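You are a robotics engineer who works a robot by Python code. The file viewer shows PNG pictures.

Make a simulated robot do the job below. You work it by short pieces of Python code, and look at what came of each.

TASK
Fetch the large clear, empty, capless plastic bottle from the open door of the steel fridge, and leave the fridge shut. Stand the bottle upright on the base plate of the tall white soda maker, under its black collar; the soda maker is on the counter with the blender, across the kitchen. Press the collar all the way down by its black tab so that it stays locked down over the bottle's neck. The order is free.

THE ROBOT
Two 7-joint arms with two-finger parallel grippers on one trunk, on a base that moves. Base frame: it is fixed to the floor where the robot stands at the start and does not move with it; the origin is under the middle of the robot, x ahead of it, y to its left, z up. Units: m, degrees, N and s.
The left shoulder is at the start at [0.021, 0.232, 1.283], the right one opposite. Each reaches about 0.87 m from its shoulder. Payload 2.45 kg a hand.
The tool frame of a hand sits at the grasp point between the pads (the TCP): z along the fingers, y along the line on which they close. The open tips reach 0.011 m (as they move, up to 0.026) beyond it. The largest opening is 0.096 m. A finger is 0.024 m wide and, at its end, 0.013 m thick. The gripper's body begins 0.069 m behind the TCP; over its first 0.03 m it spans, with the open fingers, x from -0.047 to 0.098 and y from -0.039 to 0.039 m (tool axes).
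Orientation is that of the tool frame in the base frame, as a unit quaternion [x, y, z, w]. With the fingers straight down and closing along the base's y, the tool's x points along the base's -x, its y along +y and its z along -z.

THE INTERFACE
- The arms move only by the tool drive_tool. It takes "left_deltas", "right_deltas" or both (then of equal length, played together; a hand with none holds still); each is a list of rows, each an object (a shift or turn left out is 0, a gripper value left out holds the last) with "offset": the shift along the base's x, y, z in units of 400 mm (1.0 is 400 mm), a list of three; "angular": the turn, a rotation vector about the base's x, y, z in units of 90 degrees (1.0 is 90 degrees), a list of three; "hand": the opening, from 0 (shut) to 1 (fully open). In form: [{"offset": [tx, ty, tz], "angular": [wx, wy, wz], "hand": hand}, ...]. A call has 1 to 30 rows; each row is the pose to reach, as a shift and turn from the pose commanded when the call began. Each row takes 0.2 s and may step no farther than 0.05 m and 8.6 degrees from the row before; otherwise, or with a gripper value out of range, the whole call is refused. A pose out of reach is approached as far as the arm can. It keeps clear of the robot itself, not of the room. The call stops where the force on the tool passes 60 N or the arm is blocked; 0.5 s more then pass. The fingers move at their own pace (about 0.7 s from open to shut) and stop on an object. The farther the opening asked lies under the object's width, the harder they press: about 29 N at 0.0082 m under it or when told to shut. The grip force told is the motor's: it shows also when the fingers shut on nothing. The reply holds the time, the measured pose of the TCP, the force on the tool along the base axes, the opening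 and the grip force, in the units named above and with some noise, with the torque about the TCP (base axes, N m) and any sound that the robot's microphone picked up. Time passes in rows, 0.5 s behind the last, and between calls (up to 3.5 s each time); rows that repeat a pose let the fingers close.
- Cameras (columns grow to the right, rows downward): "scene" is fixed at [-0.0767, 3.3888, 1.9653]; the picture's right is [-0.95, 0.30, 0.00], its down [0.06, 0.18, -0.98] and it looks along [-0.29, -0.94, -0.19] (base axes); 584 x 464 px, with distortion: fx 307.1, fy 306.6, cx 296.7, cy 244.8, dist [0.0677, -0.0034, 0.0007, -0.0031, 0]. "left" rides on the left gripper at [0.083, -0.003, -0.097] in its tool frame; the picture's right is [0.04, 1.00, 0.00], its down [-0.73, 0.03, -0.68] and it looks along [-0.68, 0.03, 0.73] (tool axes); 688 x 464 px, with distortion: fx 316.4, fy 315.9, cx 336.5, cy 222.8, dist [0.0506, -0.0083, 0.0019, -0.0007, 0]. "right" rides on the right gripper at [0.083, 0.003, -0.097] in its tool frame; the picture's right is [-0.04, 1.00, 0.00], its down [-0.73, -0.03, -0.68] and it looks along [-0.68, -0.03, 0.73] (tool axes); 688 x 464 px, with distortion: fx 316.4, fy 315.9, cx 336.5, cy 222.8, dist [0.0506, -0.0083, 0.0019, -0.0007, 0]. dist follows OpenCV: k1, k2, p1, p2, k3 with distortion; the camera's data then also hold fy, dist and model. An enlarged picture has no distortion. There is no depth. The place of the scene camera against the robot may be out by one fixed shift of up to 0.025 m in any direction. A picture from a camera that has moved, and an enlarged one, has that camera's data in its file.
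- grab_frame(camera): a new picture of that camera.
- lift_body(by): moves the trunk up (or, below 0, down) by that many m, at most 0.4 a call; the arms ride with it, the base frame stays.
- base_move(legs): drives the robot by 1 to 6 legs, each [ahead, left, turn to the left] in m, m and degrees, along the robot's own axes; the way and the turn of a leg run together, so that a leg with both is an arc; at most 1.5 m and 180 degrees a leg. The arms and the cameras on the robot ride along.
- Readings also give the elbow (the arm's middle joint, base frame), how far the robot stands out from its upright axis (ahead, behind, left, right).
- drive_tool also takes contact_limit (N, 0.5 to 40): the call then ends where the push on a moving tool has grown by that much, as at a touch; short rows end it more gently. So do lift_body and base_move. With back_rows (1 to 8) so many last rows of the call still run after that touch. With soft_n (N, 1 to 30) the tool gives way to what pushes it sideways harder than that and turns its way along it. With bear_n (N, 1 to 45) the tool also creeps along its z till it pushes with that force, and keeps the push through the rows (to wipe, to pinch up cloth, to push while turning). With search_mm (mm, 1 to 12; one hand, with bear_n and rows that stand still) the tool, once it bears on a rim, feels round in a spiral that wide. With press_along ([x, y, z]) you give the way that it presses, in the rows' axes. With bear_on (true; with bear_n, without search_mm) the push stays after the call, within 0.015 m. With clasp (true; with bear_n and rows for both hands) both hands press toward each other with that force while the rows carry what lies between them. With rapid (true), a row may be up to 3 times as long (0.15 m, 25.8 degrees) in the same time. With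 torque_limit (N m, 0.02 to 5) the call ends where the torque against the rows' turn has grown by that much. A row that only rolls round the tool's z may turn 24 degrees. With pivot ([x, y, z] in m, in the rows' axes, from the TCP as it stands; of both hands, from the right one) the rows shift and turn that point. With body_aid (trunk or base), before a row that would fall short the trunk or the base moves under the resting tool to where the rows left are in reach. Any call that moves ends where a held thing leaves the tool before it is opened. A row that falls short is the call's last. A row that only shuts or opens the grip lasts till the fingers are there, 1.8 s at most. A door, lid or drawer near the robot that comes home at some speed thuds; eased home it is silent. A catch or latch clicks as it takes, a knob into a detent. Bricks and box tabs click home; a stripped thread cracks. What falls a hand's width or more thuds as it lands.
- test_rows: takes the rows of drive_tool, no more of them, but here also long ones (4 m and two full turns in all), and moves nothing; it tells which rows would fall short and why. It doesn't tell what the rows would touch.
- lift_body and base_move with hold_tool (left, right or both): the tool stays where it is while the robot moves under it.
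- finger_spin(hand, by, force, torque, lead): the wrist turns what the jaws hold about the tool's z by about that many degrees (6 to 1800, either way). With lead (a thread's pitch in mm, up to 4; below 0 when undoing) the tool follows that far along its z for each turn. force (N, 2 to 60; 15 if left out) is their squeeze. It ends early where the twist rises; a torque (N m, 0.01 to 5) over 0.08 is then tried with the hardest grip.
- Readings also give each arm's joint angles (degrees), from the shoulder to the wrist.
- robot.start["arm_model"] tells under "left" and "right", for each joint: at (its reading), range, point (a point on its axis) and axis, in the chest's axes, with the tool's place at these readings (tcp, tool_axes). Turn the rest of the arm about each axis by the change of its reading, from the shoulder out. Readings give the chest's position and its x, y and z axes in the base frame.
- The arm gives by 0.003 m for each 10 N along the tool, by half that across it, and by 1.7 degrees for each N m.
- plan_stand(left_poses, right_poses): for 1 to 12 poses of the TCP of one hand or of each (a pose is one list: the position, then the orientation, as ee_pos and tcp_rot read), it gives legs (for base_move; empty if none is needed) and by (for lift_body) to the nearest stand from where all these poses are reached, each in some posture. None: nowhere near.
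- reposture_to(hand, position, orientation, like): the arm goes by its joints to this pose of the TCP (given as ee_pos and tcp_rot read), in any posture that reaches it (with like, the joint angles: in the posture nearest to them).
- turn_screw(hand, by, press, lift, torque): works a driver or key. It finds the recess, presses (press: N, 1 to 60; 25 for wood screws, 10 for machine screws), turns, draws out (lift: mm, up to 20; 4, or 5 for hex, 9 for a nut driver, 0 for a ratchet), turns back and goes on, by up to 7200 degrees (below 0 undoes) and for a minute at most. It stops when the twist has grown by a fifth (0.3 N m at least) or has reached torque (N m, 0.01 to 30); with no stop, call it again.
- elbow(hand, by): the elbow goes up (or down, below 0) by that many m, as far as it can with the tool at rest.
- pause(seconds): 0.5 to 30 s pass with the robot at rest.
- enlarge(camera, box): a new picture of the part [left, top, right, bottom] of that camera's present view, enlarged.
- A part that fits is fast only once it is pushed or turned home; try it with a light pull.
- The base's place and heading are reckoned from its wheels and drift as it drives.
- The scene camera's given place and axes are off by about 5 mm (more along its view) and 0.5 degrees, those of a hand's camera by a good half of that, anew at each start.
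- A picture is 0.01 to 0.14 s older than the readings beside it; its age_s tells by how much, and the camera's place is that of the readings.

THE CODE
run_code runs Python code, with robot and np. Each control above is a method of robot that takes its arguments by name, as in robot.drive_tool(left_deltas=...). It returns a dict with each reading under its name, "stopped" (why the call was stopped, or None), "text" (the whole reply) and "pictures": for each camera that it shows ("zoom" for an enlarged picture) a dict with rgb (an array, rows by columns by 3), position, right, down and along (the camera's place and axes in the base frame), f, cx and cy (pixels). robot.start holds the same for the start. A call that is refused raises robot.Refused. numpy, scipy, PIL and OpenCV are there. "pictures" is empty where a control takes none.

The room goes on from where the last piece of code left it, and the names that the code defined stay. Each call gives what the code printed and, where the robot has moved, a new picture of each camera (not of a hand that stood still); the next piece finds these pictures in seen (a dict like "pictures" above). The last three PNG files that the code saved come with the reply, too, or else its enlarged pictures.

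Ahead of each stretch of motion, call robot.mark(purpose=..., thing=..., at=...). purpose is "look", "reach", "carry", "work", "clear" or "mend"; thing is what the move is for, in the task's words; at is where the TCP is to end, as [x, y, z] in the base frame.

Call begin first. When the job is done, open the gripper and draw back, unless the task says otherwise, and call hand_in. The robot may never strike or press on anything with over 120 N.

Request:
begin()

```text
The code runs in /workdir/runs/start0.
clock: 0.0
left_ee_pos: [0.2855, 0.3539, 1.3959]
left_tcp_rot: [-0.001, 1.0, -0.001, 0.0]
left_wrist_force: [0.4, -0.6, -0.1]
left_torque: [0.02, 0.01, -0.02]
left_gripper_width: 0.0961
left_grasp_force: 0.0
left_joint angles: [7.6, 126.0, 28.6, 110.2, -42.1, 105.2, -145.7]
left_elbow: [0.0213, 0.5028, 1.4988]
right_ee_pos: [0.4521, 0.0222, 1.4549]
right_tcp_rot: [0.001, 1.0, -0.001, 0.0]
right_wrist_force: [-0.1, -0.3, -0.8]
right_torque: [-0.03, 0.02, 0.03]
right_gripper_width: 0.096
right_grasp_force: 0.1
right_joint angles: [132.9, -0.1, -91.5, 49.3, 125.4, -115.0, 56.9]
right_elbow: [0.2754, -0.2013, 1.5148]
trunk travel left (down, up): [-0.45, 0.117]
robot x, y, heading: [0.0012, 0.0015, -0.1]
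stands out: [0.505, 0.28, 0.588, 0.285]
chest position: [0.0044, 0.0027, 1.2816]
chest axes: [[1.0, 0.0, -0.0097], [0.0, 1.0, -0.0025], [0.0097, 0.0025, 0.9999]]
at 0 s; pictures: scene, right, left
```

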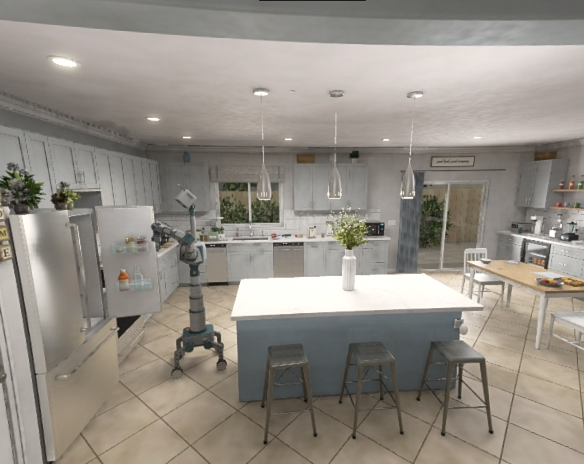

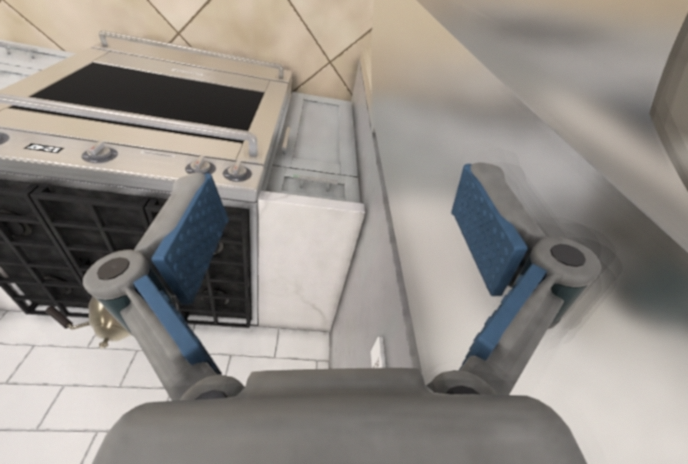

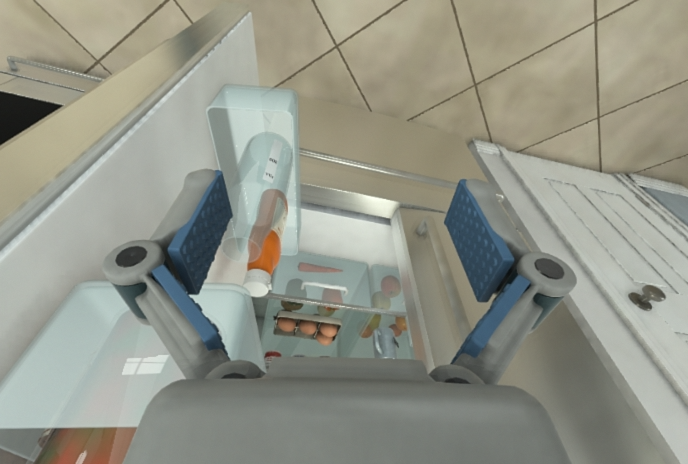

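```python
import json
print({k:(v if k not in('pictures',) else None) for k,v in robot.start.items()})
for k,p in robot.start['pictures'].items():
    print(k,{a:b for a,b in p.items() if a!='rgb'})
from PIL import Image
def sv(p,name):
    Image.fromarray(np.asarray(p['rgb']).astype('uint8')).save(name)
z1=robot.enlarge(camera='scene',box=[80,180,240,340])['pictures']['zoom']; sv(z1,'z1.png')
z2=robot.enlarge(camera='scene',box=[170,190,290,270])['pictures']['zoom']; sv(z2,'z2.png')
z3=robot.enlarge(camera='scene',box=[280,190,400,270])['pictures']['zoom']; sv(z3,'z3.png')
print({a:b for a,b in z1.items() if a!='rgb'}, z1['rgb'].shape)
```

```text
{'stopped': None, 'text': 'clock: 0.0\nleft_ee_pos: [0.2855, 0.3539, 1.3959]\nleft_tcp_rot: [-0.001, 1.0, -0.001, 0.0]\nleft_wrist_force: [0.4, -0.6, -0.1]\nleft_torque: [0.02, 0.01, -0.02]\nleft_gripper_width: 0.0961\nleft_grasp_force: 0.0\nleft_joint angles: [7.6, 126.0, 28.6, 110.2, -42.1, 105.2, -145.7]\nleft_elbow: [0.0213, 0.5028, 1.4988]\nright_ee_pos: [0.4521, 0.0222, 1.4549]\nright_tcp_rot: [0.001, 1.0, -0.001, 0.0]\nright_wrist_force: [-0.1, -0.3, -0.8]\nright_torque: [-0.03, 0.02, 0.03]\nright_gripper_width: 0.096\nright_grasp_force: 0.1\nright_joint angles: [132.9, -0.1, -91.5, 49.3, 125.4, -115.0, 56.9]\nright_elbow: [0.2754, -0.2013, 1.5148]\ntrunk travel left (down, up): [-0.45, 0.117]\nrobot x, y, heading: [0.0012, 0.0015, -0.1]\nstands out: [0.505, 0.28, 0.588, 0.285]\nchest position: [0.0044, 0.0027, 1.2816]\nchest axes: [[1.0, 0.0, -0.0097], [0.0, 1.0, -0.0025], [0.0097, 0.0025, 0.9999]]', 'clock': 0.0, 'left_ee_pos': [0.2855, 0.3539, 1.3959], 'left_tcp_rot': [-0.001, 1.0, -0.001, 0.0], 'left_wrist_force': [0.4, -0.6, -0.1], 'left_torque': [0.02, 0.01, -0.02], 'left_gripper_width': 0.0961, 'left_grasp_force':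 0.0, 'left_joint angles': [7.6, 126.0, 28.6, 110.2, -42.1, 105.2, -145.7], 'left_elbow': [0.0213, 0.5028, 1.4988], 'right_ee_pos': [0.4521, 0.0222, 1.4549], 'right_tcp_rot': [0.001, 1.0, -0.001, 0.0], 'right_wrist_force': [-0.1, -0.3, -0.8], 'right_torque': [-0.03, 0.02, 0.03], 'right_gripper_width': 0.096, 'right_grasp_force': 0.1, 'right_joint angles': [132.9, -0.1, -91.5, 49.3, 125.4, -115.0, 56.9], 'right_elbow': [0.2754, -0.2013, 1.5148], 'trunk travel left (down, up)': [-0.45, 0.117], 'robot x, y, heading': [0.0012, 0.0015, -0.1], 'stands out': [0.505, 0.28, 0.588, 0.285], 'chest position': [0.0044, 0.0027, 1.2816], 'chest axes': [[1.0, 0.0, -0.0097], [0.0, 1.0, -0.0025], [0.0097, 0.0025, 0.9999]], 'pictures': None, 'arm_model': {'left': {'at': [7.65, 125.97, 28.65, 110.16, -42.06, 105.25, -145.67], 'range': [[-66.0, 170.0], [-23.0, 147.0], [-147.0, 147.0], [2.0, 144.0], [-164.0, 164.0], [-115.0, 115.0], [-172.0, 172.0]], 'point': [[0.0164, 0.1581, 0.0016], [0.0164, 0.2291, 0.0018], [0.0082, 0.3123, 0.062], [0.0139, 0.4978, 0.2176], [0.1007, 0.4627, 0.267], [0.2718, 0.3455, 0.3253], [0.2725, 0.3458, 0.2703]], 'axis': [[0.0, -1.0, -0.0025], [0.9907, -0.0003, 0.1358], [0.0798, -0.8078, -0.584], [0.5715, 0.5171, -0.6372], [-0.7942, 0.5439, -0.2708], [0.5626, 0.8267, 0.0104], [-0.0126, -0.004, 0.9999]], 'slides': [False, False, False, False, False, False, False], 'tcp': [0.2744, 0.3464, 0.1187], 'tool_axes': [[-0.9999, -0.0016, -0.0126], [-0.0016, 1.0, 0.0039], [0.0126, 0.004, -0.9999]]}, 'right': {'at': [132.86, -0.06, -91.47, 49.3, 125.39, -115.03, 56.93], 'range': [[-66.0, 170.0], [-23.0, 147.0], [-147.0, 147.0], [2.0, 144.0], [-164.0, 164.0], [-115.0, 115.0], [-172.0, 172.0]], 'point': [[0.0164, -0.1647, 0.0008], [0.0164, -0.2357, 0.0006], [0.0917, -0.2357, 0.0709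], [0.2679, -0.2055, 0.2343], [0.334, -0.1485, 0.2941], [0.4395, 0.0147, 0.3872], [0.4401, 0.0149, 0.3322]], 'axis': [[0.0, -1.0, -0.0025], [0.6822, 0.0019, -0.7312], [0.7312, -0.0006, 0.6822], [-0.682, 0.0239, 0.731], [0.4895, 0.7575, 0.432], [0.838, -0.5457, 0.0074], [0.0115, 0.0042, -0.9999]], 'slides': [False, False, False, False, False, False, False], 'tcp': [0.4419, 0.0155, 0.1806], 'tool_axes': [[-0.9999, 0.0001, -0.0115], [0.0, 1.0, 0.0042], [0.0115, 0.0042, -0.9999]]}}}
scene {'position': array([-0.0767,  3.3888,  1.9653]), 'right': array([-0.9547,  0.2974,  0.    ]), 'down': array([ 0.0571,  0.1833, -0.9814]), 'along': array([-0.2919, -0.937 , -0.1919]), 'f': 307.1, 'cx': 296.7, 'cy': 244.8, 'fy': 306.6, 'dist': array([ 0.0677, -0.0034,  0.0007, -0.0031,  0.    ]), 'model': 'radial', 'age_s': 0.043}
right {'position': array([0.37  , 0.0272, 1.5536]), 'right': array([3.970e-02, 9.992e-01, 1.000e-04]), 'down': array([ 0.7349, -0.0293,  0.6775]), 'along': array([ 0.677 , -0.0268, -0.7355]), 'f': 316.4, 'cx': 336.5, 'cy': 222.8, 'fy': 315.9, 'dist': array([ 0.0506, -0.0083,  0.0019, -0.0007,  0.    ]), 'model': 'radial', 'age_s': 0.044}
left {'position': array([0.2026, 0.3504, 1.4929]), 'right': array([-0.0406,  0.9991, -0.0013]), 'down': array([0.733 , 0.0307, 0.6794]), 'along': array([ 0.679 ,  0.0266, -0.7337]), 'f': 316.4, 'cx': 336.5, 'cy': 222.8, 'fy': 315.9, 'dist': array([ 0.0506, -0.0083,  0.0019, -0.0007,  0.    ]), 'model': 'radial', 'age_s': 0.028}
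{'position': array([-0.0767,  3.3888,  1.9653]), 'right': array([-0.9547,  0.2974,  0.    ]), 'down': array([ 0.0571,  0.1833, -0.9814]), 'along': array([-0.2919, -0.937 , -0.1919]), 'f': 893.3, 'cx': 677.2, 'cy': 187.5, 'age_s': 0.043} (462, 584, 3)
at 0 s; pictures: z1.png, z2.png, z3.png
```

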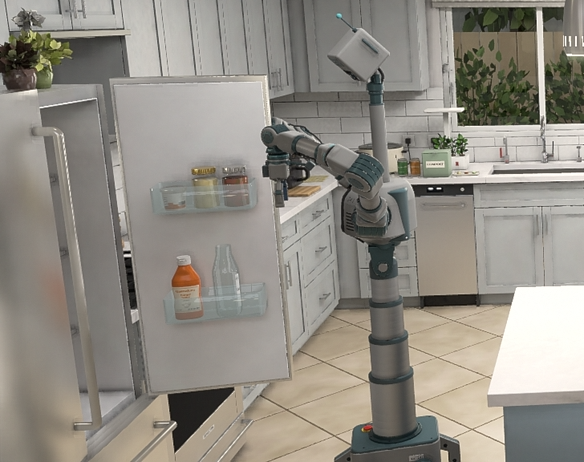

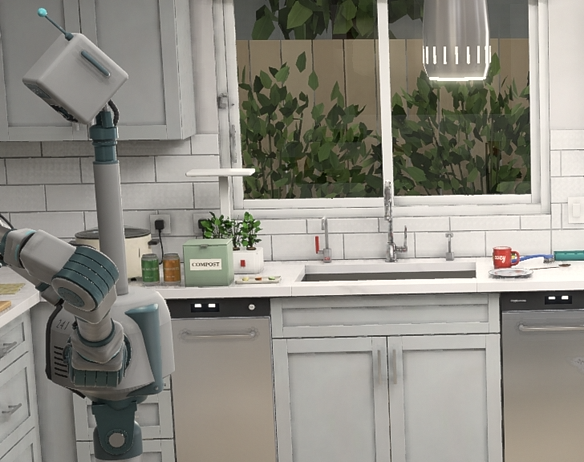

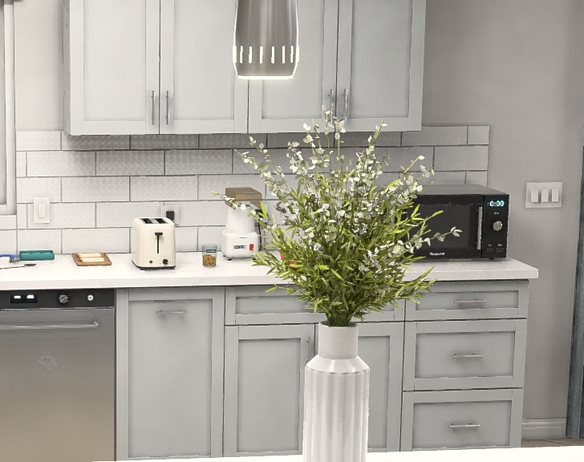

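```python
z4=robot.enlarge(camera='scene',box=[320,205,380,250])['pictures']['zoom']; sv(z4,'z1.png')
z5=robot.enlarge(camera='scene',box=[105,240,175,300])['pictures']['zoom']; sv(z5,'z2.png')
z6=robot.enlarge(camera='left',box=[180,70,340,310])['pictures']['zoom']; sv(z6,'z3.png')
for z in (z4,z5,z6): print({a:b for a,b in z.items() if a!='rgb'}, z['rgb'].shape)
```

```text
{'position': array([-0.0767,  3.3888,  1.9653]), 'right': array([-0.9547,  0.2974,  0.    ]), 'down': array([ 0.0571,  0.1833, -0.9814]), 'along': array([-0.2919, -0.937 , -0.1919]), 'f': 2997.5, 'cx': -227.3, 'cy': 399.7, 'age_s': 0.043} (462, 584, 3)
{'position': array([-0.0767,  3.3888,  1.9653]), 'right': array([-0.9547,  0.2974,  0.    ]), 'down': array([ 0.0571,  0.1833, -0.9814]), 'along': array([-0.2919, -0.937 , -0.1919]), 'f': 2397.9, 'cx': 1486.1, 'cy': 37.0, 'age_s': 0.043} (462, 584, 3)
{'position': array([0.2026, 0.3504, 1.4929]), 'right': array([-0.0406,  0.9991, -0.0013]), 'down': array([0.733 , 0.0307, 0.6794]), 'along': array([ 0.679 ,  0.0266, -0.7337]), 'f': 608.2, 'cx': 489.1, 'cy': 291.6, 'age_s': 0.028} (459, 688, 3)
at 0 s; pictures: z1.png, z2.png, z3.png
```

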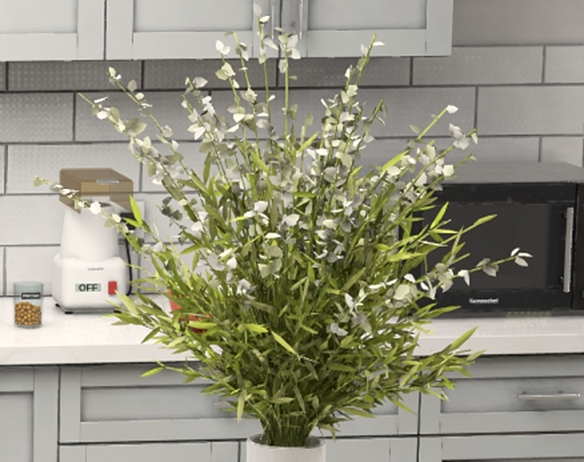

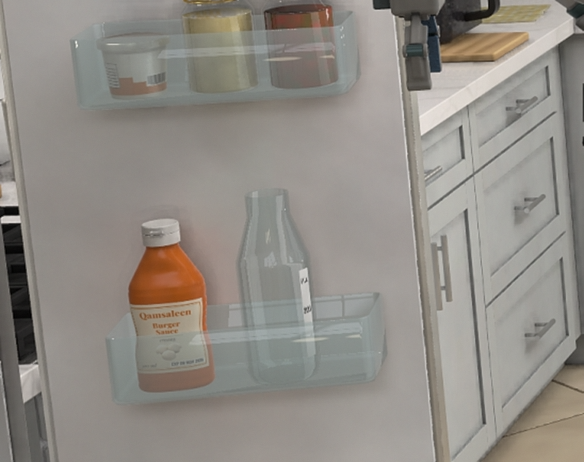

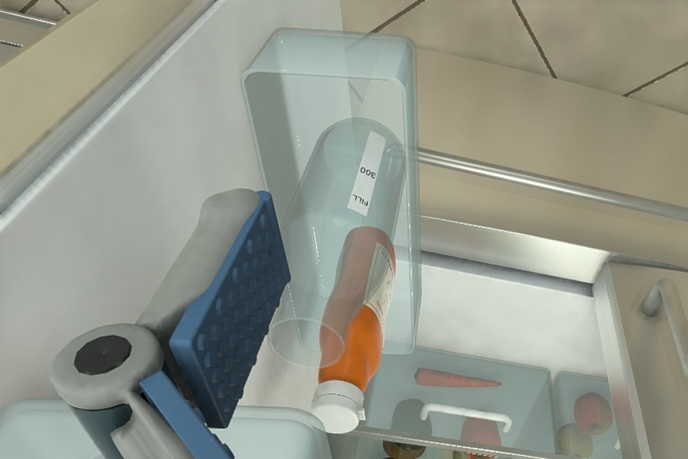

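```python
import cv2
from scipy.spatial.transform import Rotation as Rot
def ray(p,u,v):
    fy=p.get('fy',p['f'])
    if 'dist' in p and p.get('dist') is not None:
        K=np.array([[p['f'],0,p['cx']],[0,fy,p['cy']],[0,0,1.]])
        x,y=cv2.undistortPoints(np.array([[[u,v]]],float),K,np.array(p['dist'],float)).ravel()
    else:
        x=(u-p['cx'])/p['f']; y=(v-p['cy'])/fy
    d=np.array(p['right'])*x+np.array(p['down'])*y+np.array(p['along'])
    return np.array(p['position'],float), d/np.linalg.norm(d)
def proj(p,X):
    X=np.asarray(X,float)-np.array(p['position'])
    c=np.array([X@p['right'],X@p['down'],X@p['along']])
    fy=p.get('fy',p['f'])
    K=np.array([[p['f'],0,p['cx']],[0,fy,p['cy']],[0,0,1.]])
    d=np.array(p['dist'],float) if p.get('dist') is not None else np.zeros(5)
    return cv2.projectPoints(c[None],np.zeros(3),np.zeros(3),K,d)[0].ravel()
def tri(*obs):
    A=np.zeros((3,3));b=np.zeros(3);rs=[]
    for p,u,v in obs:
        o,d=ray(p,u,v);M=np.eye(3)-np.outer(d,d);A+=M;b+=M@o;rs.append((o,M))
    X=np.linalg.solve(A,b)
    return X.round(4),[round(float(np.linalg.norm(M@(X-o))),4) for o,M in rs]
def onp(p,u,v,ax,val):
    o,d=ray(p,u,v);t=(val-o[ax])/d[ax];return (o+t*d).round(4)
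np.set_printoptions(suppress=True,precision=4,linewidth=150)
S0=robot.start['pictures']['scene'];L0=robot.start['pictures']['left'];R0=robot.start['pictures']['right']
print('mouth',tri((z5,266,192),(z6,306,342)))
print('sauce cap',tri((z5,160,223),(z6,336,412)))
print('label top',tri((z5,304,268),(z6,357,213)))
print('bin corner outer free top',tri((z5,380,293),(z6,412,80)))
for n,(u,v) in dict(sceneblender=(330,240),).items(): print(n,onp(S0,u,v,2,0.92))
print('blender', onp(z4,90,312,2,0.92), onp(z4,90,312,2,0.90))
for n,(u,v) in dict(cab=(520,447),cab2=(405,452)).items(): print(n,onp(z3,u,v,2,0))
for n,(u,v) in dict(isl1=(240,401),isl2=(459,388),cabL=(165,300),cabR=(385,275),cabC=(230,283),robot=(198,362),fr=(119,379),fr2=(52,463)).items(): print(n,onp(S0,u,v,2,0))
for n,(u,v) in dict(isl_nl=(231,318),isl_fl=(241,279),isl_fr=(423,273),isl_nr=(482,306)).items(): print(n,onp(S0,u,v,2,0.92))
```

```text
mouth (array([0.5022, 0.2418, 1.2204]), [0.0021, 0.0021])
sauce cap (array([0.6206, 0.2406, 1.1907]), [0.0017, 0.0017])
label top (array([0.4649, 0.264 , 1.1267]), [0.0018, 0.0018])
bin corner outer free top (array([0.3761, 0.3054, 1.0983]), [0.001, 0.001])
sceneblender [-2.4236 -1.9856  0.92  ]
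blender [-2.6045 -2.4459  0.92  ] [-2.6529 -2.5575  0.9   ]
cab [-3.9608 -2.3291  0.    ]
cab2 [-3.4185 -2.4152  0.    ]
isl1 [-0.3406  0.7964 -0.    ]
isl2 [-2.4141  1.228   0.    ]
cabL [ 0.5698 -2.1481  0.    ]
cabR [-3.8961 -2.2999 -0.    ]
cabC [-0.571  -2.7463  0.    ]
robot [0.0289 0.0136 0.    ]
fr [0.779  0.0643 0.    ]
fr2 [0.9815 0.9778 0.    ]
isl_nl [-0.2643  1.0314  0.92  ]
isl_fl [-0.4703  0.0177  0.92  ]
isl_fr [-2.5903  0.4189  0.92  ]
isl_nr [-2.3823  1.4104  0.92  ]
at 0 s; pictures: none, as the robot has not moved
```

```python
za=robot.enlarge(camera='scene',box=[85,195,175,265])['pictures']['zoom']; sv(za,'z1.png')
zb=robot.enlarge(camera='scene',box=[85,260,185,340])['pictures']['zoom']; sv(zb,'z2.png')
zc=robot.enlarge(camera='left',box=[0,0,344,464])['pictures']['zoom']; sv(zc,'z3.png')
for z in (za,zb,zc): print({a:b for a,b in z.items() if a in('f','cx','cy')}, z['rgb'].shape)
```

```text
{'f': 2051.3, 'cx': 1374.8, 'cy': 329.0} (462, 584, 3)
{'f': 1796.0, 'cx': 1210.0, 'cy': -85.9} (462, 584, 3)
{'f': 319.8, 'cx': 358.6, 'cy': 221.3} (459, 688, 3)
at 0 s; pictures: z1.png, z2.png, z3.png
```

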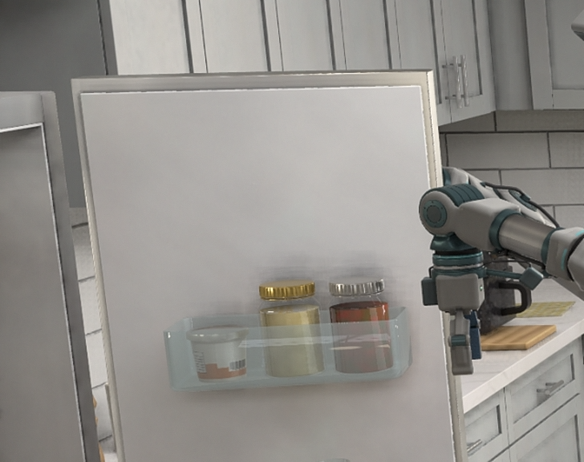

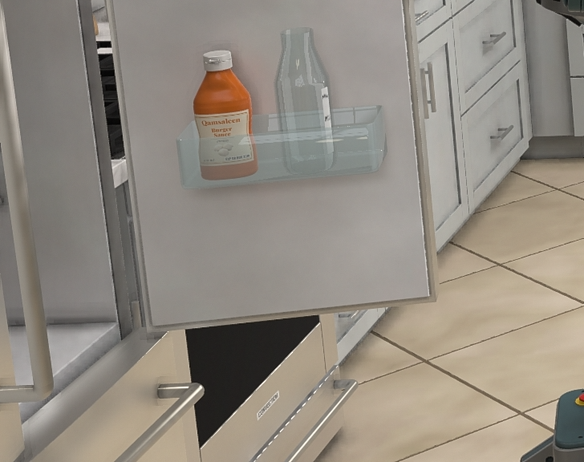

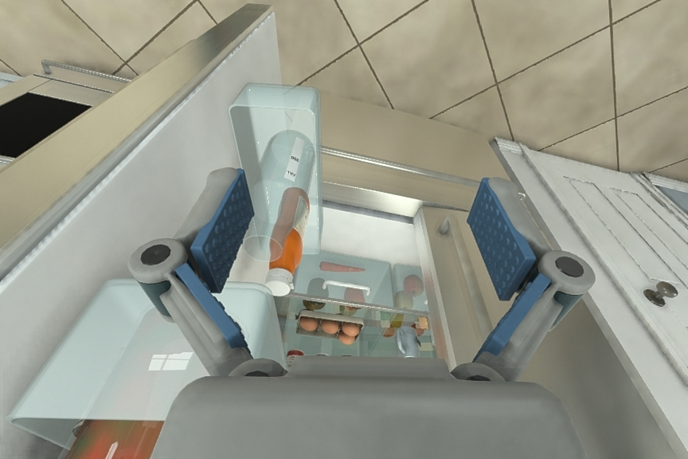

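```python
print('door bottom free liner',tri((zb,430,296),(zc,275,11)))
print('door bottom free outer',tri((zb,437,298),(zc,271,5)))
print('bin front rim free',tri((z5,367,320),(z6,412,82)))
print('bin back rim free',tri((z5,383,293),(z6,243,72)))
print('bin front rim hinge',tri((z5,106,342),(z6,415,350)))
print('bin bottom back free',tri((z5,383,358),(z6,278,30)))
print('bin bottom front free',tri((z5,370,383),(z6,415,38)))
print('upper bin bottom front free',tri((za,398,378),(zc,268,288)))
print('upper bin bottom back free',tri((za,410,362),(zc,108,282)))
print('upper bin top back free',tri((za,408,309),(zc,10,418)))
zd=robot.enlarge(camera='scene',box=[125,262,165,294])['pictures']['zoom']; sv(zd,'z1.png')
ze=robot.enlarge(camera='scene',box=[125,228,165,260])['pictures']['zoom']; sv(ze,'z2.png')
zf=robot.enlarge(camera='left',box=[200,120,320,280])['pictures']['zoom']; sv(zf,'z3.png')
```

```text
door bottom free liner (array([0.3419, 0.1825, 0.7146]), [0.0024, 0.0024])
door bottom free outer (array([0.3327, 0.1738, 0.7062]), [0.0019, 0.0019])
bin front rim free (array([0.3934, 0.3014, 1.0642]), [0.0004, 0.0004])
bin back rim free (array([0.3911, 0.1795, 1.0625]), [0.0009, 0.0009])
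bin front rim hinge (array([0.6816, 0.2918, 1.0638]), [0.0035, 0.0035])
bin bottom back free (array([0.3949, 0.1825, 0.9768]), [0.002, 0.002])
bin bottom front free (array([0.3951, 0.2961, 0.9813]), [0.0021, 0.0021])
upper bin bottom front free (array([0.3991, 0.2917, 1.3488]), [0.0051, 0.0051])
upper bin bottom back free (array([0.3986, 0.1756, 1.3479]), [0.0047, 0.0047])
upper bin top back free (array([0.3925, 0.1819, 1.4327]), [0.0092, 0.0092])
at 0 s; pictures: z1.png, z2.png, z3.png
```

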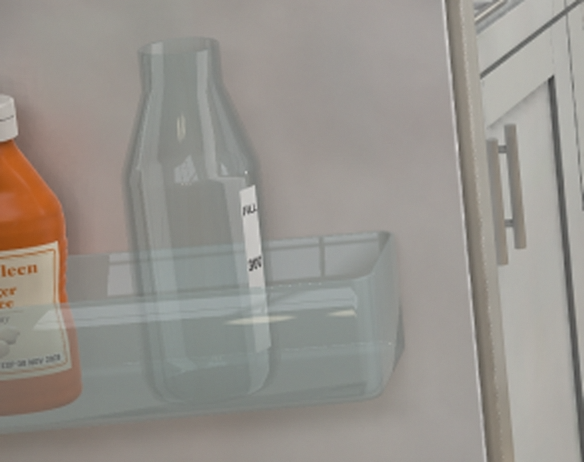

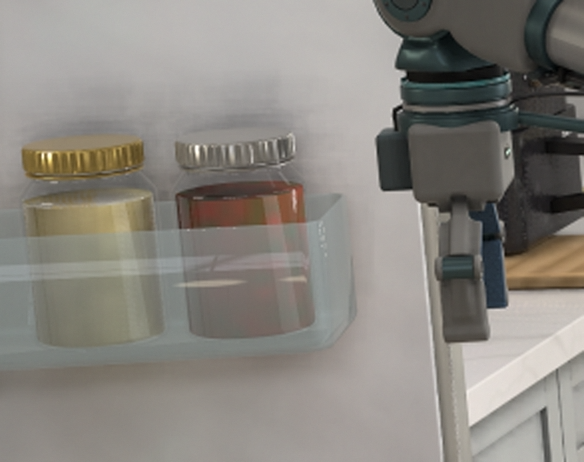

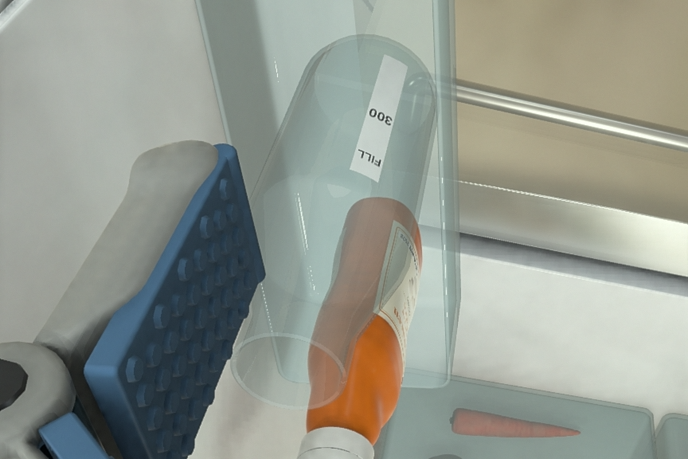

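```python
print('mouth',tri((zd,178,46),(zf,289,370)))
for n,(a,b) in dict(mouth=((138,50),(218,42)),neck=((141,92),(222,85)),shoulder=((126,172),(259,163)),bot=((147,385),(277,375))).items():
    A=onp(zd,*a,1,0.242);B=onp(zd,*b,1,0.242);print(n,(A+B)/2,np.linalg.norm(A-B))
print(onp(zd,210,403,1,0.242+0.035))
A=onp(zf,232,370,2,1.22);B=onp(zf,347,372,2,1.22);print(A,B,np.linalg.norm(A-B))
from PIL import ImageDraw
def overlay(p,curves,name,scale=1):
    im=Image.fromarray(np.asarray(p['rgb']).astype('uint8'))
    if scale!=1: im=im.resize((int(im.width*scale),int(im.height*scale)),Image.LANCZOS)
    d=ImageDraw.Draw(im)
    for c in curves:
        pts=[tuple((proj(p,x)+0.5)*scale-0.5) for x in c]
        d.line(pts,fill=(255,0,0),width=1)
    im.save(name)
def circ(c,r,n=40): return [np.array(c)+r*np.array([np.cos(t),np.sin(t),0]) for t in np.linspace(0,2*np.pi,n)]
cs=[circ((0.502,0.242,z),r) for z,r in((1.22,0.025),(1.193,0.025),(1.14,0.041),(0.987,0.041))]
overlay(zd,cs,'z1.png');overlay(zf,cs,'z2.png')
```

```text
mouth (array([0.5023, 0.2421, 1.2198]), [0.0025, 0.0025])
mouth [0.5007 0.242  1.2178] 0.04752693972895791
neck [0.5011 0.242  1.1892] 0.04800666620376798
shoulder [0.4992 0.242  1.1355] 0.07900405052907093
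bot [0.5003 0.242  0.9897] 0.07810774609473763
[0.4966 0.277  0.9851]
[0.5068 0.2161 1.22  ] [0.506  0.2669 1.22  ] 0.05080629882209492
at 0 s; pictures: z1.png, z2.png
```

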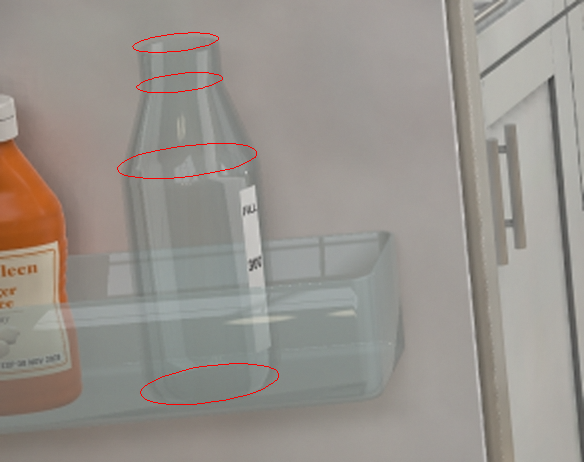

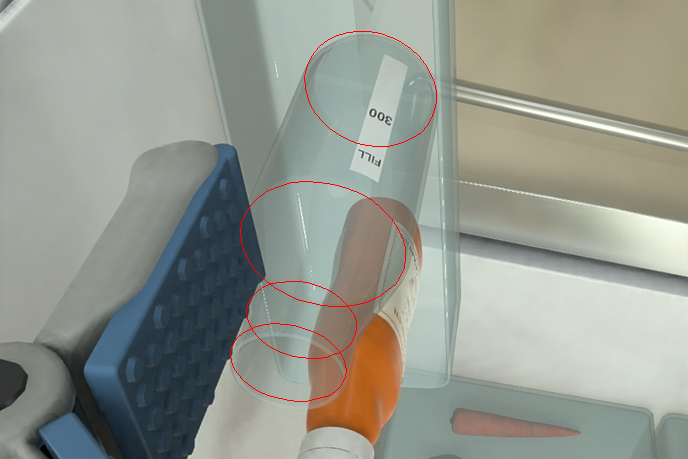

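```python
st=robot.start
tcp=np.array(st['left_ee_pos'])
overlay(ze,[[tcp+[0.012,0.05,-0.011],tcp+[-0.012,0.05,-0.011],tcp+[-0.012,0.05,0.069],tcp+[0.012,0.05,0.069],tcp+[0.012,0.05,-0.011]],[tcp+[0.012,-0.048,-0.011],tcp+[-0.012,-0.048,-0.011]]],'z1.png')
zg=robot.enlarge(camera='scene',box=[40,290,170,390])['pictures']['zoom']; sv(zg,'z2.png')
zh=robot.enlarge(camera='left',box=[280,120,520,280])['pictures']['zoom']; sv(zh,'z3.png')
for n,(u,v) in dict(tl=(72,80),tr=(432,71)).items(): print(n,onp(za,u,v,1,0.172))
print(onp(zb,150,335,1,0.16),onp(zb,150,335,2,0.706))
```

```text
tl [0.7849 0.172  1.7614]
tr [0.3331 0.172  1.7645]
[0.7835 0.16   0.6917] [0.7738 0.1963 0.706 ]
at 0 s; pictures: z1.png, z2.png, z3.png
```

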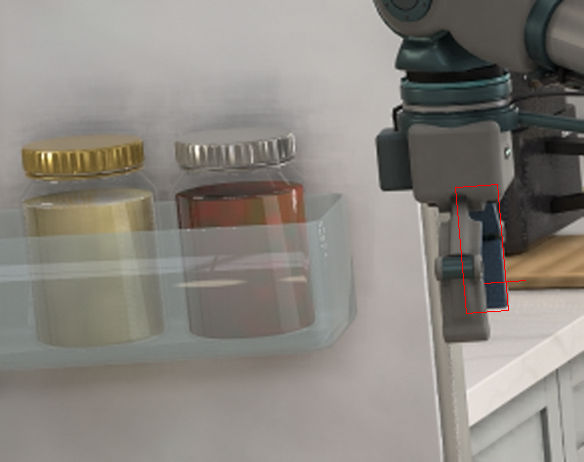

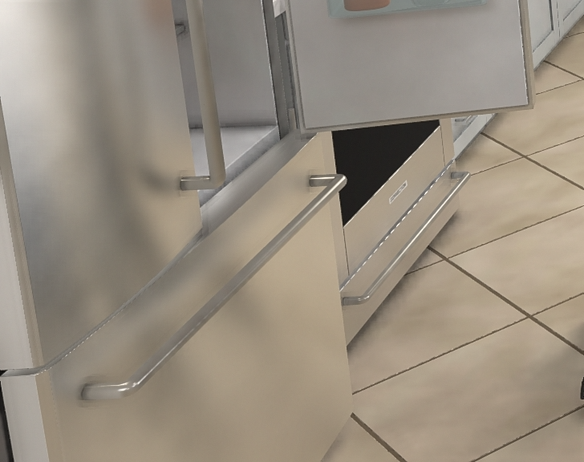

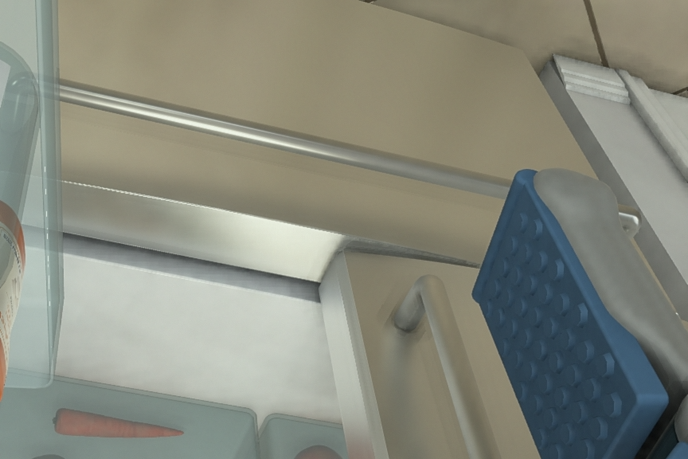

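```python
dep=(tcp-ze['position'])@ze['along']
SH=-(-16.5/ze['f']*dep)*ze['right']-(26/ze['f']*dep)*ze['down']
print(SH)
def fx(p):
    q=dict(p);q['position']=np.array(p['position'])+SH;return q
print('mouth',tri((fx(zd),178,46),(zf,289,370)))
print('sauce cap',tri((fx(z5),160,223),(z6,336,412)))
print('label top',tri((fx(z5),304,268),(z6,357,213)))
print('door bottom free liner',tri((fx(zb),430,296),(zc,275,11)))
print('bin front rim free',tri((fx(z5),367,320),(z6,412,82)))
print('bin back rim free',tri((fx(z5),383,293),(z6,243,72)))
print('bin front rim hinge',tri((fx(z5),106,342),(z6,415,350)))
print('bin bottom front free',tri((fx(z5),370,383),(z6,415,38)))
print('upper bin bottom front free',tri((fx(za),398,378),(zc,268,288)))
print('upper bin bottom back free',tri((fx(za),410,362),(zc,108,282)))
print('left door bottom free outer corner',tri((fx(zg),201,232),(zh,345,251)))
print('left handle lower root',tri((fx(zg),182,183),(zh,403,322)))
print('left handle lower bend',tri((fx(zg),219,183),(zh,428,284)))
print('freezer handle L end',tri((fx(zg),130,388),(zh,634,216)))
for n,(u,v) in dict(frz_tr=(328,132),frz_tl=(47,372),ldoor_h=(42,365),door_h=(303,135)).items(): print(n,onp(fx(zg),u,v,2,0.71))
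for n,(u,v) in dict(tl=(72,80),tr=(432,71)).items(): print(n,onp(fx(za),u,v,1,0.175))
zi=robot.enlarge(camera='right',box=[344,0,688,240])['pictures']['zoom']; sv(zi,'z1.png')
```

```text
[-0.0109  0.0001  0.0162]
mouth (array([0.4888, 0.2474, 1.2353]), [0.0, 0.0])
sauce cap (array([0.6069, 0.2445, 1.2049]), [0.0018, 0.0018])
label top (array([0.453 , 0.268 , 1.1437]), [0.0015, 0.0015])
door bottom free liner (array([0.3346, 0.1862, 0.7327]), [0.0017, 0.0017])
bin front rim free (array([0.3837, 0.3034, 1.0816]), [0.0021, 0.0021])
bin back rim free (array([0.3807, 0.1874, 1.0816]), [0.0027, 0.0027])
bin front rim hinge (array([0.6687, 0.2934, 1.0786]), [0.001, 0.001])
bin bottom front free (array([0.3861, 0.298 , 0.9989]), [0.0003, 0.0003])
upper bin bottom front free (array([0.3856, 0.296 , 1.3627]), [0.0015, 0.0015])
upper bin bottom back free (array([0.3834, 0.1905, 1.3636]), [0.0007, 0.0007])
left door bottom free outer corner (array([0.8446, 0.5767, 0.7129]), [0.0038, 0.0038])
left handle lower root (array([0.8462, 0.6201, 0.8268]), [0.0006, 0.0006])
left handle lower bend (array([0.7889, 0.6326, 0.8263]), [0.0041, 0.0041])
freezer handle L end (array([0.8491, 0.938 , 0.6275]), [0.002, 0.002])
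frz_tr [0.7261 0.1607 0.71  ]
frz_tl [0.9245 1.0047 0.71  ]
ldoor_h [0.9395 0.9809 0.71  ]
door_h [0.7724 0.1619 0.71  ]
tl [0.7731 0.175  1.7778]
tr [0.3218 0.175  1.7809]
at 0 s; pictures: z1.png
```

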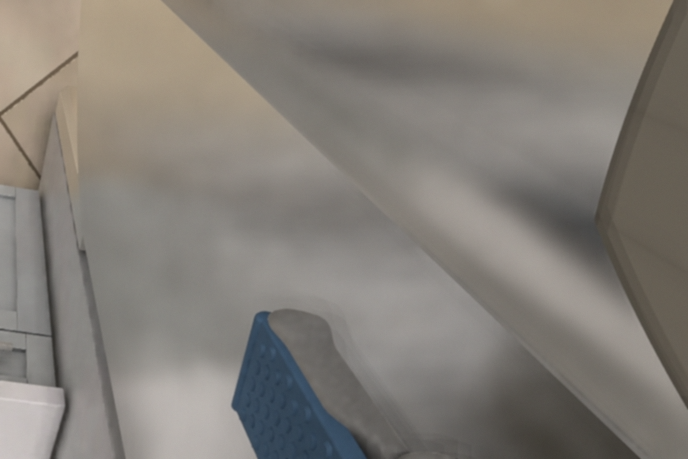

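```python
from scipy.interpolate import CubicSpline
cur={'left':(np.array(st['left_ee_pos']),Rot.from_quat(st['left_tcp_rot'])),'right':(np.array(st['right_ee_pos']),Rot.from_quat(st['right_tcp_rot']))}
last=st
def upd(r,show=True):
    global last
    last=r
    for h in('left','right'):
        cur[h]=(np.array(r[h+'_ee_pos']),Rot.from_quat(r[h+'_tcp_rot']))
    if show: print(r['text'])
    return r
def frame(z,x):
    z=np.array(z,float);z/=np.linalg.norm(z);x=np.array(x,float);x-=z*(x@z);x/=np.linalg.norm(x)
    return Rot.from_matrix(np.c_[x,np.cross(z,x),z])
def ease(n):
    t=np.arange(1,n+1)/n
    return 0.5*t+0.5*(3*t**2-2*t**3)
def bez(P,s):
    P=[np.array(p,float) for p in P]
    while len(P)>1: P=[(1-s)*a+s*b for a,b in zip(P[:-1],P[1:])]
    return P[0]
def slerp(A,B,s): return Rot.from_rotvec((B*A.inv()).as_rotvec()*s)*A
def mkrows(h,poses):
    p0,R0=cur[h];rows=[]
    for q in poses:
        d={'offset':[float(a) for a in (np.array(q[0])-p0)/0.4],'angular':[float(a) for a in (q[1]*R0.inv()).as_rotvec()/(np.pi/2)]}
        if len(q)>2 and q[2] is not None: d['hand']=float(np.clip(q[2],0,1))
        rows.append(d)
    return rows
def chk(h,poses):
    p,R=cur[h];m=0;a=0
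    for q in poses:
        m=max(m,np.linalg.norm(q[0]-p));a=max(a,np.degrees((q[1]*R.inv()).magnitude()));p,R=q[0],q[1]
    return len(poses),round(m,4),round(a,2)
def path(h,ctrl,R1=None,n=None,hand=None,start=None,vmax=0.045,wmax=8.0):
    p0,R0=start if start is not None else cur[h]
    if R1 is None: R1=R0
    P=[p0]+[np.array(c,float) for c in ctrl]
    for k in ([n] if n else range(1,200)):
        out=[(bez(P,s),slerp(R0,R1,s),None if hand is None else (hand(s) if callable(hand) else hand)) for s in ease(k)]
        pp=[p0]+[o[0] for o in out];RR=[R0]+[o[1] for o in out]
        if max(np.linalg.norm(a-b) for a,b in zip(pp[:-1],pp[1:]))<=vmax and max(np.degrees((a*b.inv()).magnitude()) for a,b in zip(RR[:-1],RR[1:]))<=wmax: break
    return out
Rg=frame((0,-1,0),(0,0,1))
B=np.array([0.489,0.247,1.125])
pa=path('left',[(0.29,0.48,1.25),(0.47,0.50,1.13),B+[0,0.135,0]],Rg)
print(chk('left',pa))
pb=path('left',[B],Rg,start=pa[-1][:2],n=3)
pc=[(B+[0,0,0.1],Rg),(B+[0,0.15,0.1],Rg)]
print(robot.test_rows(left_deltas=mkrows('left',pa+pb+pc))['text'])
```

```text
(19, np.float64(0.0291), np.float64(7.88))
left hand would fall short: row 14, 15, 16, 17, 18, 19, 20 (row 14: joint 1, 6 at its end (1 is at the shoulder); short by 0.006 m and 2.0 degrees; another posture of the arm reaches the last pose; with body_aid the robot looks for a place from which the rows are in reach)
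at 0 s; pictures: scene
```

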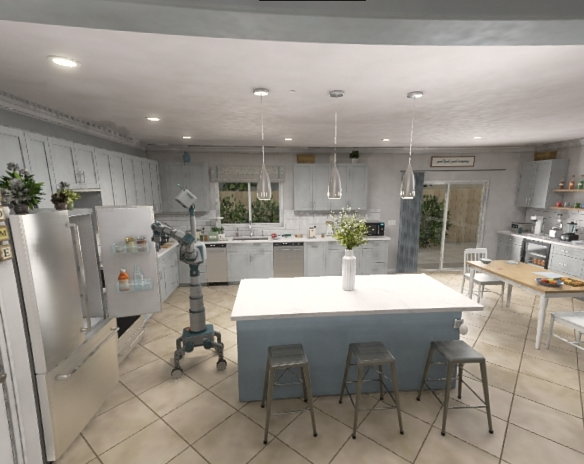

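```python
from scipy.optimize import least_squares
AM=st['arm_model']
def chest(r=None):
    r=r or last
    return np.array(r['chest position']),np.array(r['chest axes']).T
def fk(h,q,ch=None,pts=False):
    m=AM[h];R=np.eye(3);t=np.zeros(3);P=[]
    for i in range(7):
        a=np.array(m['axis'][i]);a=a/np.linalg.norm(a);p=np.array(m['point'][i])
        P.append(R@p+t)
        Ri=Rot.from_rotvec(a*np.radians(q[i]-m['at'][i])).as_matrix()
        t=t+R@(p-Ri@p);R=R@Ri
    pos=R@np.array(m['tcp'])+t;T=R@np.array(m['tool_axes']).T
    c,C=ch or chest()
    pos=C@pos+c;T=C@T
    if pts: return pos,Rot.from_matrix(T),[C@p+c for p in P]
    return pos,Rot.from_matrix(T)
print(fk('left',st['left_joint angles'],pts=True))
def ik(h,p,R,q0,ch=None,w=1e-4,margin=2):
    rg=np.array(AM[h]['range']);lo=rg[:,0]+margin;hi=rg[:,1]-margin
    q0=np.clip(np.array(q0,float),lo+1e-3,hi-1e-3)
    def f(q):
        pp,RR=fk(h,q,ch)
        return np.r_[(pp-p),0.2*(RR*R.inv()).as_rotvec(),w*np.radians(q-q0)]
    s=least_squares(f,q0,bounds=(lo,hi),max_nfev=60,x_scale=57.)
    return s.x,np.linalg.norm(s.fun[:6])
rng=np.random.default_rng(0)
def sols(h,p,R,n=30,ch=None):
    rg=np.array(AM[h]['range']);out=[]
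    for i in range(n):
        q,e=ik(h,p,R,rng.uniform(rg[:,0],rg[:,1]),ch)
        if e<1e-3: out.append(q)
    return out
import time;t0=time.time()
for q in sorted(sols('left',B,Rg),key=lambda q:np.abs(q-st['left_joint angles']).max()): print(q.round(0),fk('left',q,pts=True)[2][3].round(2))
print(time.time()-t0)
q=np.array(st['left_joint angles'])
for o in pa+pb+pc:
    q,e=ik('left',o[0],o[1],q,w=3e-3);print(q.round(0),round(e,4))
```

```text
(array([0.2802, 0.3494, 1.3963]), Rotation.from_matrix(array([[-1.    , -0.0014,  0.0021],
                            [-0.0014,  1.    ,  0.0024],
                            [-0.0021,  0.0024, -1.    ]])), [array([0.0208, 0.1608, 1.2826]), array([0.0208, 0.2318, 1.2827]), array([0.0132, 0.3151, 1.3428]), array([0.0206, 0.5009, 1.4979]), array([0.108 , 0.4659, 1.5464]), array([0.2798, 0.3489, 1.6029]), array([0.2799, 0.3491, 1.5479])])
[ 41.  55. -41.  81. -26.  76. -90.] [0.17 0.5  1.14]
[ 39.  54. -38.  81. -28.  77. -88.] [0.17 0.5  1.13]
[ 39.  54. -37.  81. -29.  77. -88.] [0.17 0.5  1.13]
[ 29.  36.  -5.  81. -54.  91. -72.] [0.18 0.43 1.05]
[ 29.  30.   2.  81. -61.  96. -69.] [0.19 0.4  1.04]
[ 29.  28.   5.  81. -63.  98. -68.] [0.19 0.39 1.03]
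[ 32.  16.  19.  81. -77. 111. -63.] [0.21 0.33 1.02]
[  74.   63.  -94.   81.    2.   72. -110.] [0.2  0.52 1.23]
[  98.   58. -129.   81.   20.   74. -123.] [0.22 0.51 1.29]
[  95.   59. -126.   81. -162.  -74.   58.] [0.22 0.51 1.28]
[  95.   59. -126.   81. -162.  -74.   58.] [0.22 0.51 1.28]
[  95.   59. -125.   81. -162.  -74.   58.] [0.22 0.51 1.28]
[  32.   15.   20.   81.  103. -111.  117.] [0.22 0.33 1.02]
[  32.   14.   22.   81.  101. -113.  118.] [0.22 0.32 1.02]
4.432672023773193
[   7.  124.   26.  109.  -43.  106. -146.] 0.0
[   6.  121.   24.  108.  -43.  106. -145.] 0.0
[   5.  118.   21.  107.  -43.  107. -144.] 0.0
[   4.  116.   18.  104.  -43.  107. -144.] 0.0
[   0.  114.   16.  101.  -42.  107. -144.] 0.0
[  -5.  113.   15.   96.  -40.  106. -144.] 0.0
[ -12.  113.   15.   90.  -37.  105. -146.] 0.0
[ -21.  115.   16.   84.  -32.  104. -147.] 0.0
[ -31.  117.   17.   77.  -26.  105. -149.] 0.0
[ -41.  119.   19.   69.  -18.  106. -150.] 0.0
[ -51.  121.   22.   62.  -10.  108. -149.] 0.0
[ -60.  124.   24.   55.   -3.  110. -148.] 0.0
[ -64.  132.    8.   50.   17.  113. -152.] 0.0013
[ -64.  135.    0.   53.   28.  111. -151.] 0.012
[ -64.  134.    0.   56.   33.  108. -147.] 0.0195
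[ -64.  134.    0.   60.   37.  106. -144.] 0.0237
[ -64.  134.    0.   63.   41.  104. -142.] 0.0253
[ -64.  134.    0.   66.   44.  102. -140.] 0.0252
[ -64.  134.    0.   68.   47.  101. -139.] 0.0241
[ -64.  138.    0.   72.   50.   98. -141.] 0.0157
[ -64.  143.    0.   78.   54.   95. -145.] 0.0073
[ -64.  145.    4.   82.   55.   91. -146.] 0.0035
[ -50.  145.    0.   87.   55.   91. -137.] 0.0
[ -58.  136.   -2.   61.   51.  111. -128.] 0.0001
at 0 s; pictures: none, as the robot has not moved
```

```python
def handpts():
    P=[]
    for y in(-0.062,0.062):
        for x in(-0.012,0.012): P.append((x,y,0.012))
    for y in(-0.075,0.075):
        for x in(-0.016,0.016): P.append((x,y,-0.03))
    for x in(-0.047,0.098):
        for y in(-0.04,0.04):
            for z in(-0.069,-0.12): P.append((x,y,z))
    return np.array(P)
HP=handpts()
def boxd(X,lo,hi): return np.linalg.norm(np.maximum(0,np.maximum(np.array(lo)-X,X-np.array(hi))),axis=-1).min()
obst={'door':((0.32,0.06,0.72),(0.78,0.19,1.78)),'ubin':((0.38,0.19,1.36),(0.68,0.305,1.5)),'lbin':((0.38,0.19,0.99),(0.68,0.305,1.082)),'bottle':((0.449,0.207,1.0),(0.529,0.287,1.236))}
q0=np.array(st['left_joint angles'])
for pre in (B+[0,0.135,0],B+[0,0.16,0]):
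  for seed in ([41,60,-41,81,-26,76,-90],[29,50,-15,81,-45,85,-80]):
    q1,e=ik('left',pre,Rg,seed,w=1e-3);print(pre,q1.round(0),e)
    for s in np.linspace(0,1,11):
        p,R,J=fk('left',q0+(q1-q0)*s,pts=True);X=R.apply(HP)+p
        print('  ',p.round(3),R.apply([0,0,1]).round(2),{k:round(float(boxd(X,*v)),3) for k,v in obst.items()})
```

```text
[0.489 0.382 1.125] [ 46.  57. -41.  57. -25.  99. -94.] 8.286672632351776e-06
   [0.28  0.349 1.396] [ 0.  0. -1.] {'door': 0.088, 'ubin': 0.053, 'lbin': 0.315, 'bottle': 0.216}
   [0.29  0.382 1.39 ] [ 0.02 -0.2  -0.98] {'door': 0.127, 'ubin': 0.062, 'lbin': 0.316, 'bottle': 0.209}
   [0.301 0.413 1.377] [ 0.04 -0.4  -0.92] {'door': 0.161, 'ubin': 0.07, 'lbin': 0.314, 'bottle': 0.203}
   [0.316 0.44  1.356] [ 0.06 -0.57 -0.82] {'door': 0.194, 'ubin': 0.09, 'lbin': 0.301, 'bottle': 0.198}
   [0.333 0.46  1.328] [ 0.08 -0.71 -0.7 ] {'door': 0.224, 'ubin': 0.11, 'lbin': 0.28, 'bottle': 0.193}
   [0.354 0.472 1.296] [ 0.09 -0.82 -0.57] {'door': 0.246, 'ubin': 0.134, 'lbin': 0.254, 'bottle': 0.185}
   [0.378 0.475 1.26 ] [ 0.09 -0.9  -0.43] {'door': 0.258, 'ubin': 0.156, 'lbin': 0.223, 'bottle': 0.174}
   [0.404 0.467 1.224] [ 0.08 -0.95 -0.3 ] {'door': 0.258, 'ubin': 0.175, 'lbin': 0.189, 'bottle': 0.162}
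   [0.433 0.448 1.188] [ 0.06 -0.98 -0.18] {'door': 0.244, 'ubin': 0.193, 'lbin': 0.152, 'bottle': 0.147}
   [0.461 0.42  1.154] [ 0.03 -1.   -0.08] {'door': 0.215, 'ubin': 0.201, 'lbin': 0.114, 'bottle': 0.121}
   [0.489 0.382 1.125] [ 0. -1. -0.] {'door': 0.18, 'ubin': 0.2, 'lbin': 0.072, 'bottle': 0.086}
[0.489 0.382 1.125] [ 39.  49. -16.  57. -41. 105. -85.] 8.184078718631407e-06
   [0.28  0.349 1.396] [ 0.  0. -1.] {'door': 0.088, 'ubin': 0.053, 'lbin': 0.315, 'bottle': 0.216}
   [0.292 0.383 1.394] [ 0.04 -0.19 -0.98] {'door': 0.127, 'ubin': 0.062, 'lbin': 0.319, 'bottle': 0.21}
   [0.304 0.416 1.384] [ 0.08 -0.36 -0.93] {'door': 0.164, 'ubin': 0.071, 'lbin': 0.321, 'bottle': 0.208}
   [0.319 0.445 1.365] [ 0.11 -0.52 -0.84] {'door': 0.199, 'ubin': 0.093, 'lbin': 0.311, 'bottle': 0.206}
   [0.336 0.467 1.338] [ 0.13 -0.66 -0.74] {'door': 0.23, 'ubin': 0.116, 'lbin': 0.292, 'bottle': 0.203}
   [0.356 0.482 1.305] [ 0.14 -0.78 -0.61] {'door': 0.255, 'ubin': 0.141, 'lbin': 0.267, 'bottle': 0.198}
   [0.38  0.486 1.268] [ 0.14 -0.86 -0.48] {'door': 0.268, 'ubin': 0.163, 'lbin': 0.236, 'bottle': 0.187}
   [0.406 0.478 1.23 ] [ 0.12 -0.93 -0.35] {'door': 0.269, 'ubin': 0.181, 'lbin': 0.201, 'bottle': 0.174}
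   [0.434 0.458 1.191] [ 0.09 -0.97 -0.22] {'door': 0.253, 'ubin': 0.198, 'lbin': 0.162, 'bottle': 0.157}
   [0.462 0.426 1.156] [ 0.05 -0.99 -0.11] {'door': 0.22, 'ubin': 0.203, 'lbin': 0.119, 'bottle': 0.128}
   [0.489 0.382 1.125] [ 0. -1. -0.] {'door': 0.18, 'ubin': 0.2, 'lbin': 0.072, 'bottle': 0.086}
[0.489 0.407 1.125] [ 49.  56. -41.  50. -26. 105. -95.] 1.2097124887549903e-05
   [0.28  0.349 1.396] [ 0.  0. -1.] {'door': 0.088, 'ubin': 0.053, 'lbin': 0.315, 'bottle': 0.216}
   [0.29  0.386 1.393] [ 0.02 -0.21 -0.98] {'door': 0.131, 'ubin': 0.063, 'lbin': 0.32, 'bottle': 0.212}
   [0.3   0.42  1.381] [ 0.05 -0.4  -0.91] {'door': 0.169, 'ubin': 0.077, 'lbin': 0.321, 'bottle': 0.21}
   [0.314 0.451 1.361] [ 0.07 -0.57 -0.82] {'door': 0.206, 'ubin': 0.101, 'lbin': 0.312, 'bottle': 0.21}
   [0.33  0.475 1.333] [ 0.09 -0.71 -0.69] {'door': 0.24, 'ubin': 0.126, 'lbin': 0.293, 'bottle': 0.208}
   [0.351 0.49  1.299] [ 0.1  -0.82 -0.56] {'door': 0.265, 'ubin': 0.152, 'lbin': 0.269, 'bottle': 0.204}
   [0.375 0.495 1.262] [ 0.1  -0.9  -0.42] {'door': 0.279, 'ubin': 0.175, 'lbin': 0.24, 'bottle': 0.195}
   [0.402 0.489 1.224] [ 0.08 -0.95 -0.29] {'door': 0.28, 'ubin': 0.194, 'lbin': 0.207, 'bottle': 0.185}
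   [0.431 0.471 1.187] [ 0.06 -0.98 -0.17] {'door': 0.267, 'ubin': 0.21, 'lbin': 0.172, 'bottle': 0.171}
   [0.46  0.443 1.154] [ 0.03 -1.   -0.07] {'door': 0.239, 'ubin': 0.223, 'lbin': 0.135, 'bottle': 0.145}
   [0.489 0.407 1.125] [ 0. -1. -0.] {'door': 0.205, 'ubin': 0.219, 'lbin': 0.095, 'bottle': 0.11}
[0.489 0.407 1.125] [ 42.  49. -16.  50. -42. 110. -87.] 1.2037609961480562e-05
   [0.28  0.349 1.396] [ 0.  0. -1.] {'door': 0.088, 'ubin': 0.053, 'lbin': 0.315, 'bottle': 0.216}
   [0.291 0.386 1.398] [ 0.05 -0.19 -0.98] {'door': 0.13, 'ubin': 0.063, 'lbin': 0.323, 'bottle': 0.214}
   [0.303 0.423 1.389] [ 0.09 -0.37 -0.93] {'door': 0.171, 'ubin': 0.078, 'lbin': 0.328, 'bottle': 0.216}
   [0.316 0.456 1.372] [ 0.13 -0.53 -0.84] {'door': 0.211, 'ubin': 0.104, 'lbin': 0.324, 'bottle': 0.219}
   [0.333 0.483 1.345] [ 0.15 -0.66 -0.73] {'door': 0.246, 'ubin': 0.133, 'lbin': 0.307, 'bottle': 0.22}
   [0.352 0.501 1.311] [ 0.16 -0.78 -0.61] {'door': 0.274, 'ubin': 0.16, 'lbin': 0.284, 'bottle': 0.218}
   [0.376 0.507 1.273] [ 0.16 -0.86 -0.48] {'door': 0.291, 'ubin': 0.183, 'lbin': 0.256, 'bottle': 0.209}
   [0.403 0.501 1.232] [ 0.14 -0.93 -0.34] {'door': 0.293, 'ubin': 0.201, 'lbin': 0.222, 'bottle': 0.198}
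   [0.432 0.482 1.193] [ 0.1  -0.97 -0.22] {'door': 0.276, 'ubin': 0.215, 'lbin': 0.183, 'bottle': 0.182}
   [0.461 0.45  1.156] [ 0.06 -0.99 -0.1 ] {'door': 0.245, 'ubin': 0.225, 'lbin': 0.142, 'bottle': 0.153}
   [0.489 0.407 1.125] [ 0. -1. -0.] {'door': 0.205, 'ubin': 0.219, 'lbin': 0.095, 'bottle': 0.11}
at 0 s; pictures: none, as the robot has not moved
```

```python
pre=B+[0,0.135,0]
robot.mark(purpose='reach',thing='large clear plastic bottle',at=list(map(float,B)))
r=upd(robot.reposture_to(hand='left',position=list(map(float,pre)),orientation=list(map(float,Rg.as_quat())),like=[46,57,-41,57,-25,99,-94]))
```

```text
clock: 2.9
left_ee_pos: [0.4902, 0.3829, 1.1242]
left_tcp_rot: [-0.5, 0.501, -0.499, -0.5]
left_wrist_force: [-0.2, -0.2, -0.1]
left_torque: [0.02, 0.01, 0.0]
left_gripper_width: 0.0961
left_grasp_force: 0.1
left_joint angles: [46.2, 58.6, -42.1, 59.1, -23.2, 98.0, -94.4]
left_elbow: [0.1777, 0.5162, 1.1623]
right_ee_pos: [0.4523, 0.0224, 1.455]
right_tcp_rot: [0.001, 1.0, -0.001, 0.0]
right_wrist_force: [0.0, -0.1, 0.2]
right_torque: [0.05, 0.04, -0.02]
right_gripper_width: 0.096
right_grasp_force: 0.1
right_joint angles: [133.0, 0.1, -91.5, 49.6, 125.5, -115.1, 57.1]
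right_elbow: [0.2742, -0.2027, 1.5126]
trunk travel left (down, up): [-0.45, 0.117]
robot x, y, heading: [0.0013, 0.0015, -0.1]
stands out: [0.56, 0.279, 0.63, 0.284]
chest position: [0.0058, 0.0039, 1.2816]
chest axes: [[0.9999, -0.0002, -0.0106], [0.0002, 1.0, -0.0032], [0.0106, 0.0032, 0.9999]]
at 3 s; pictures: scene, left
```

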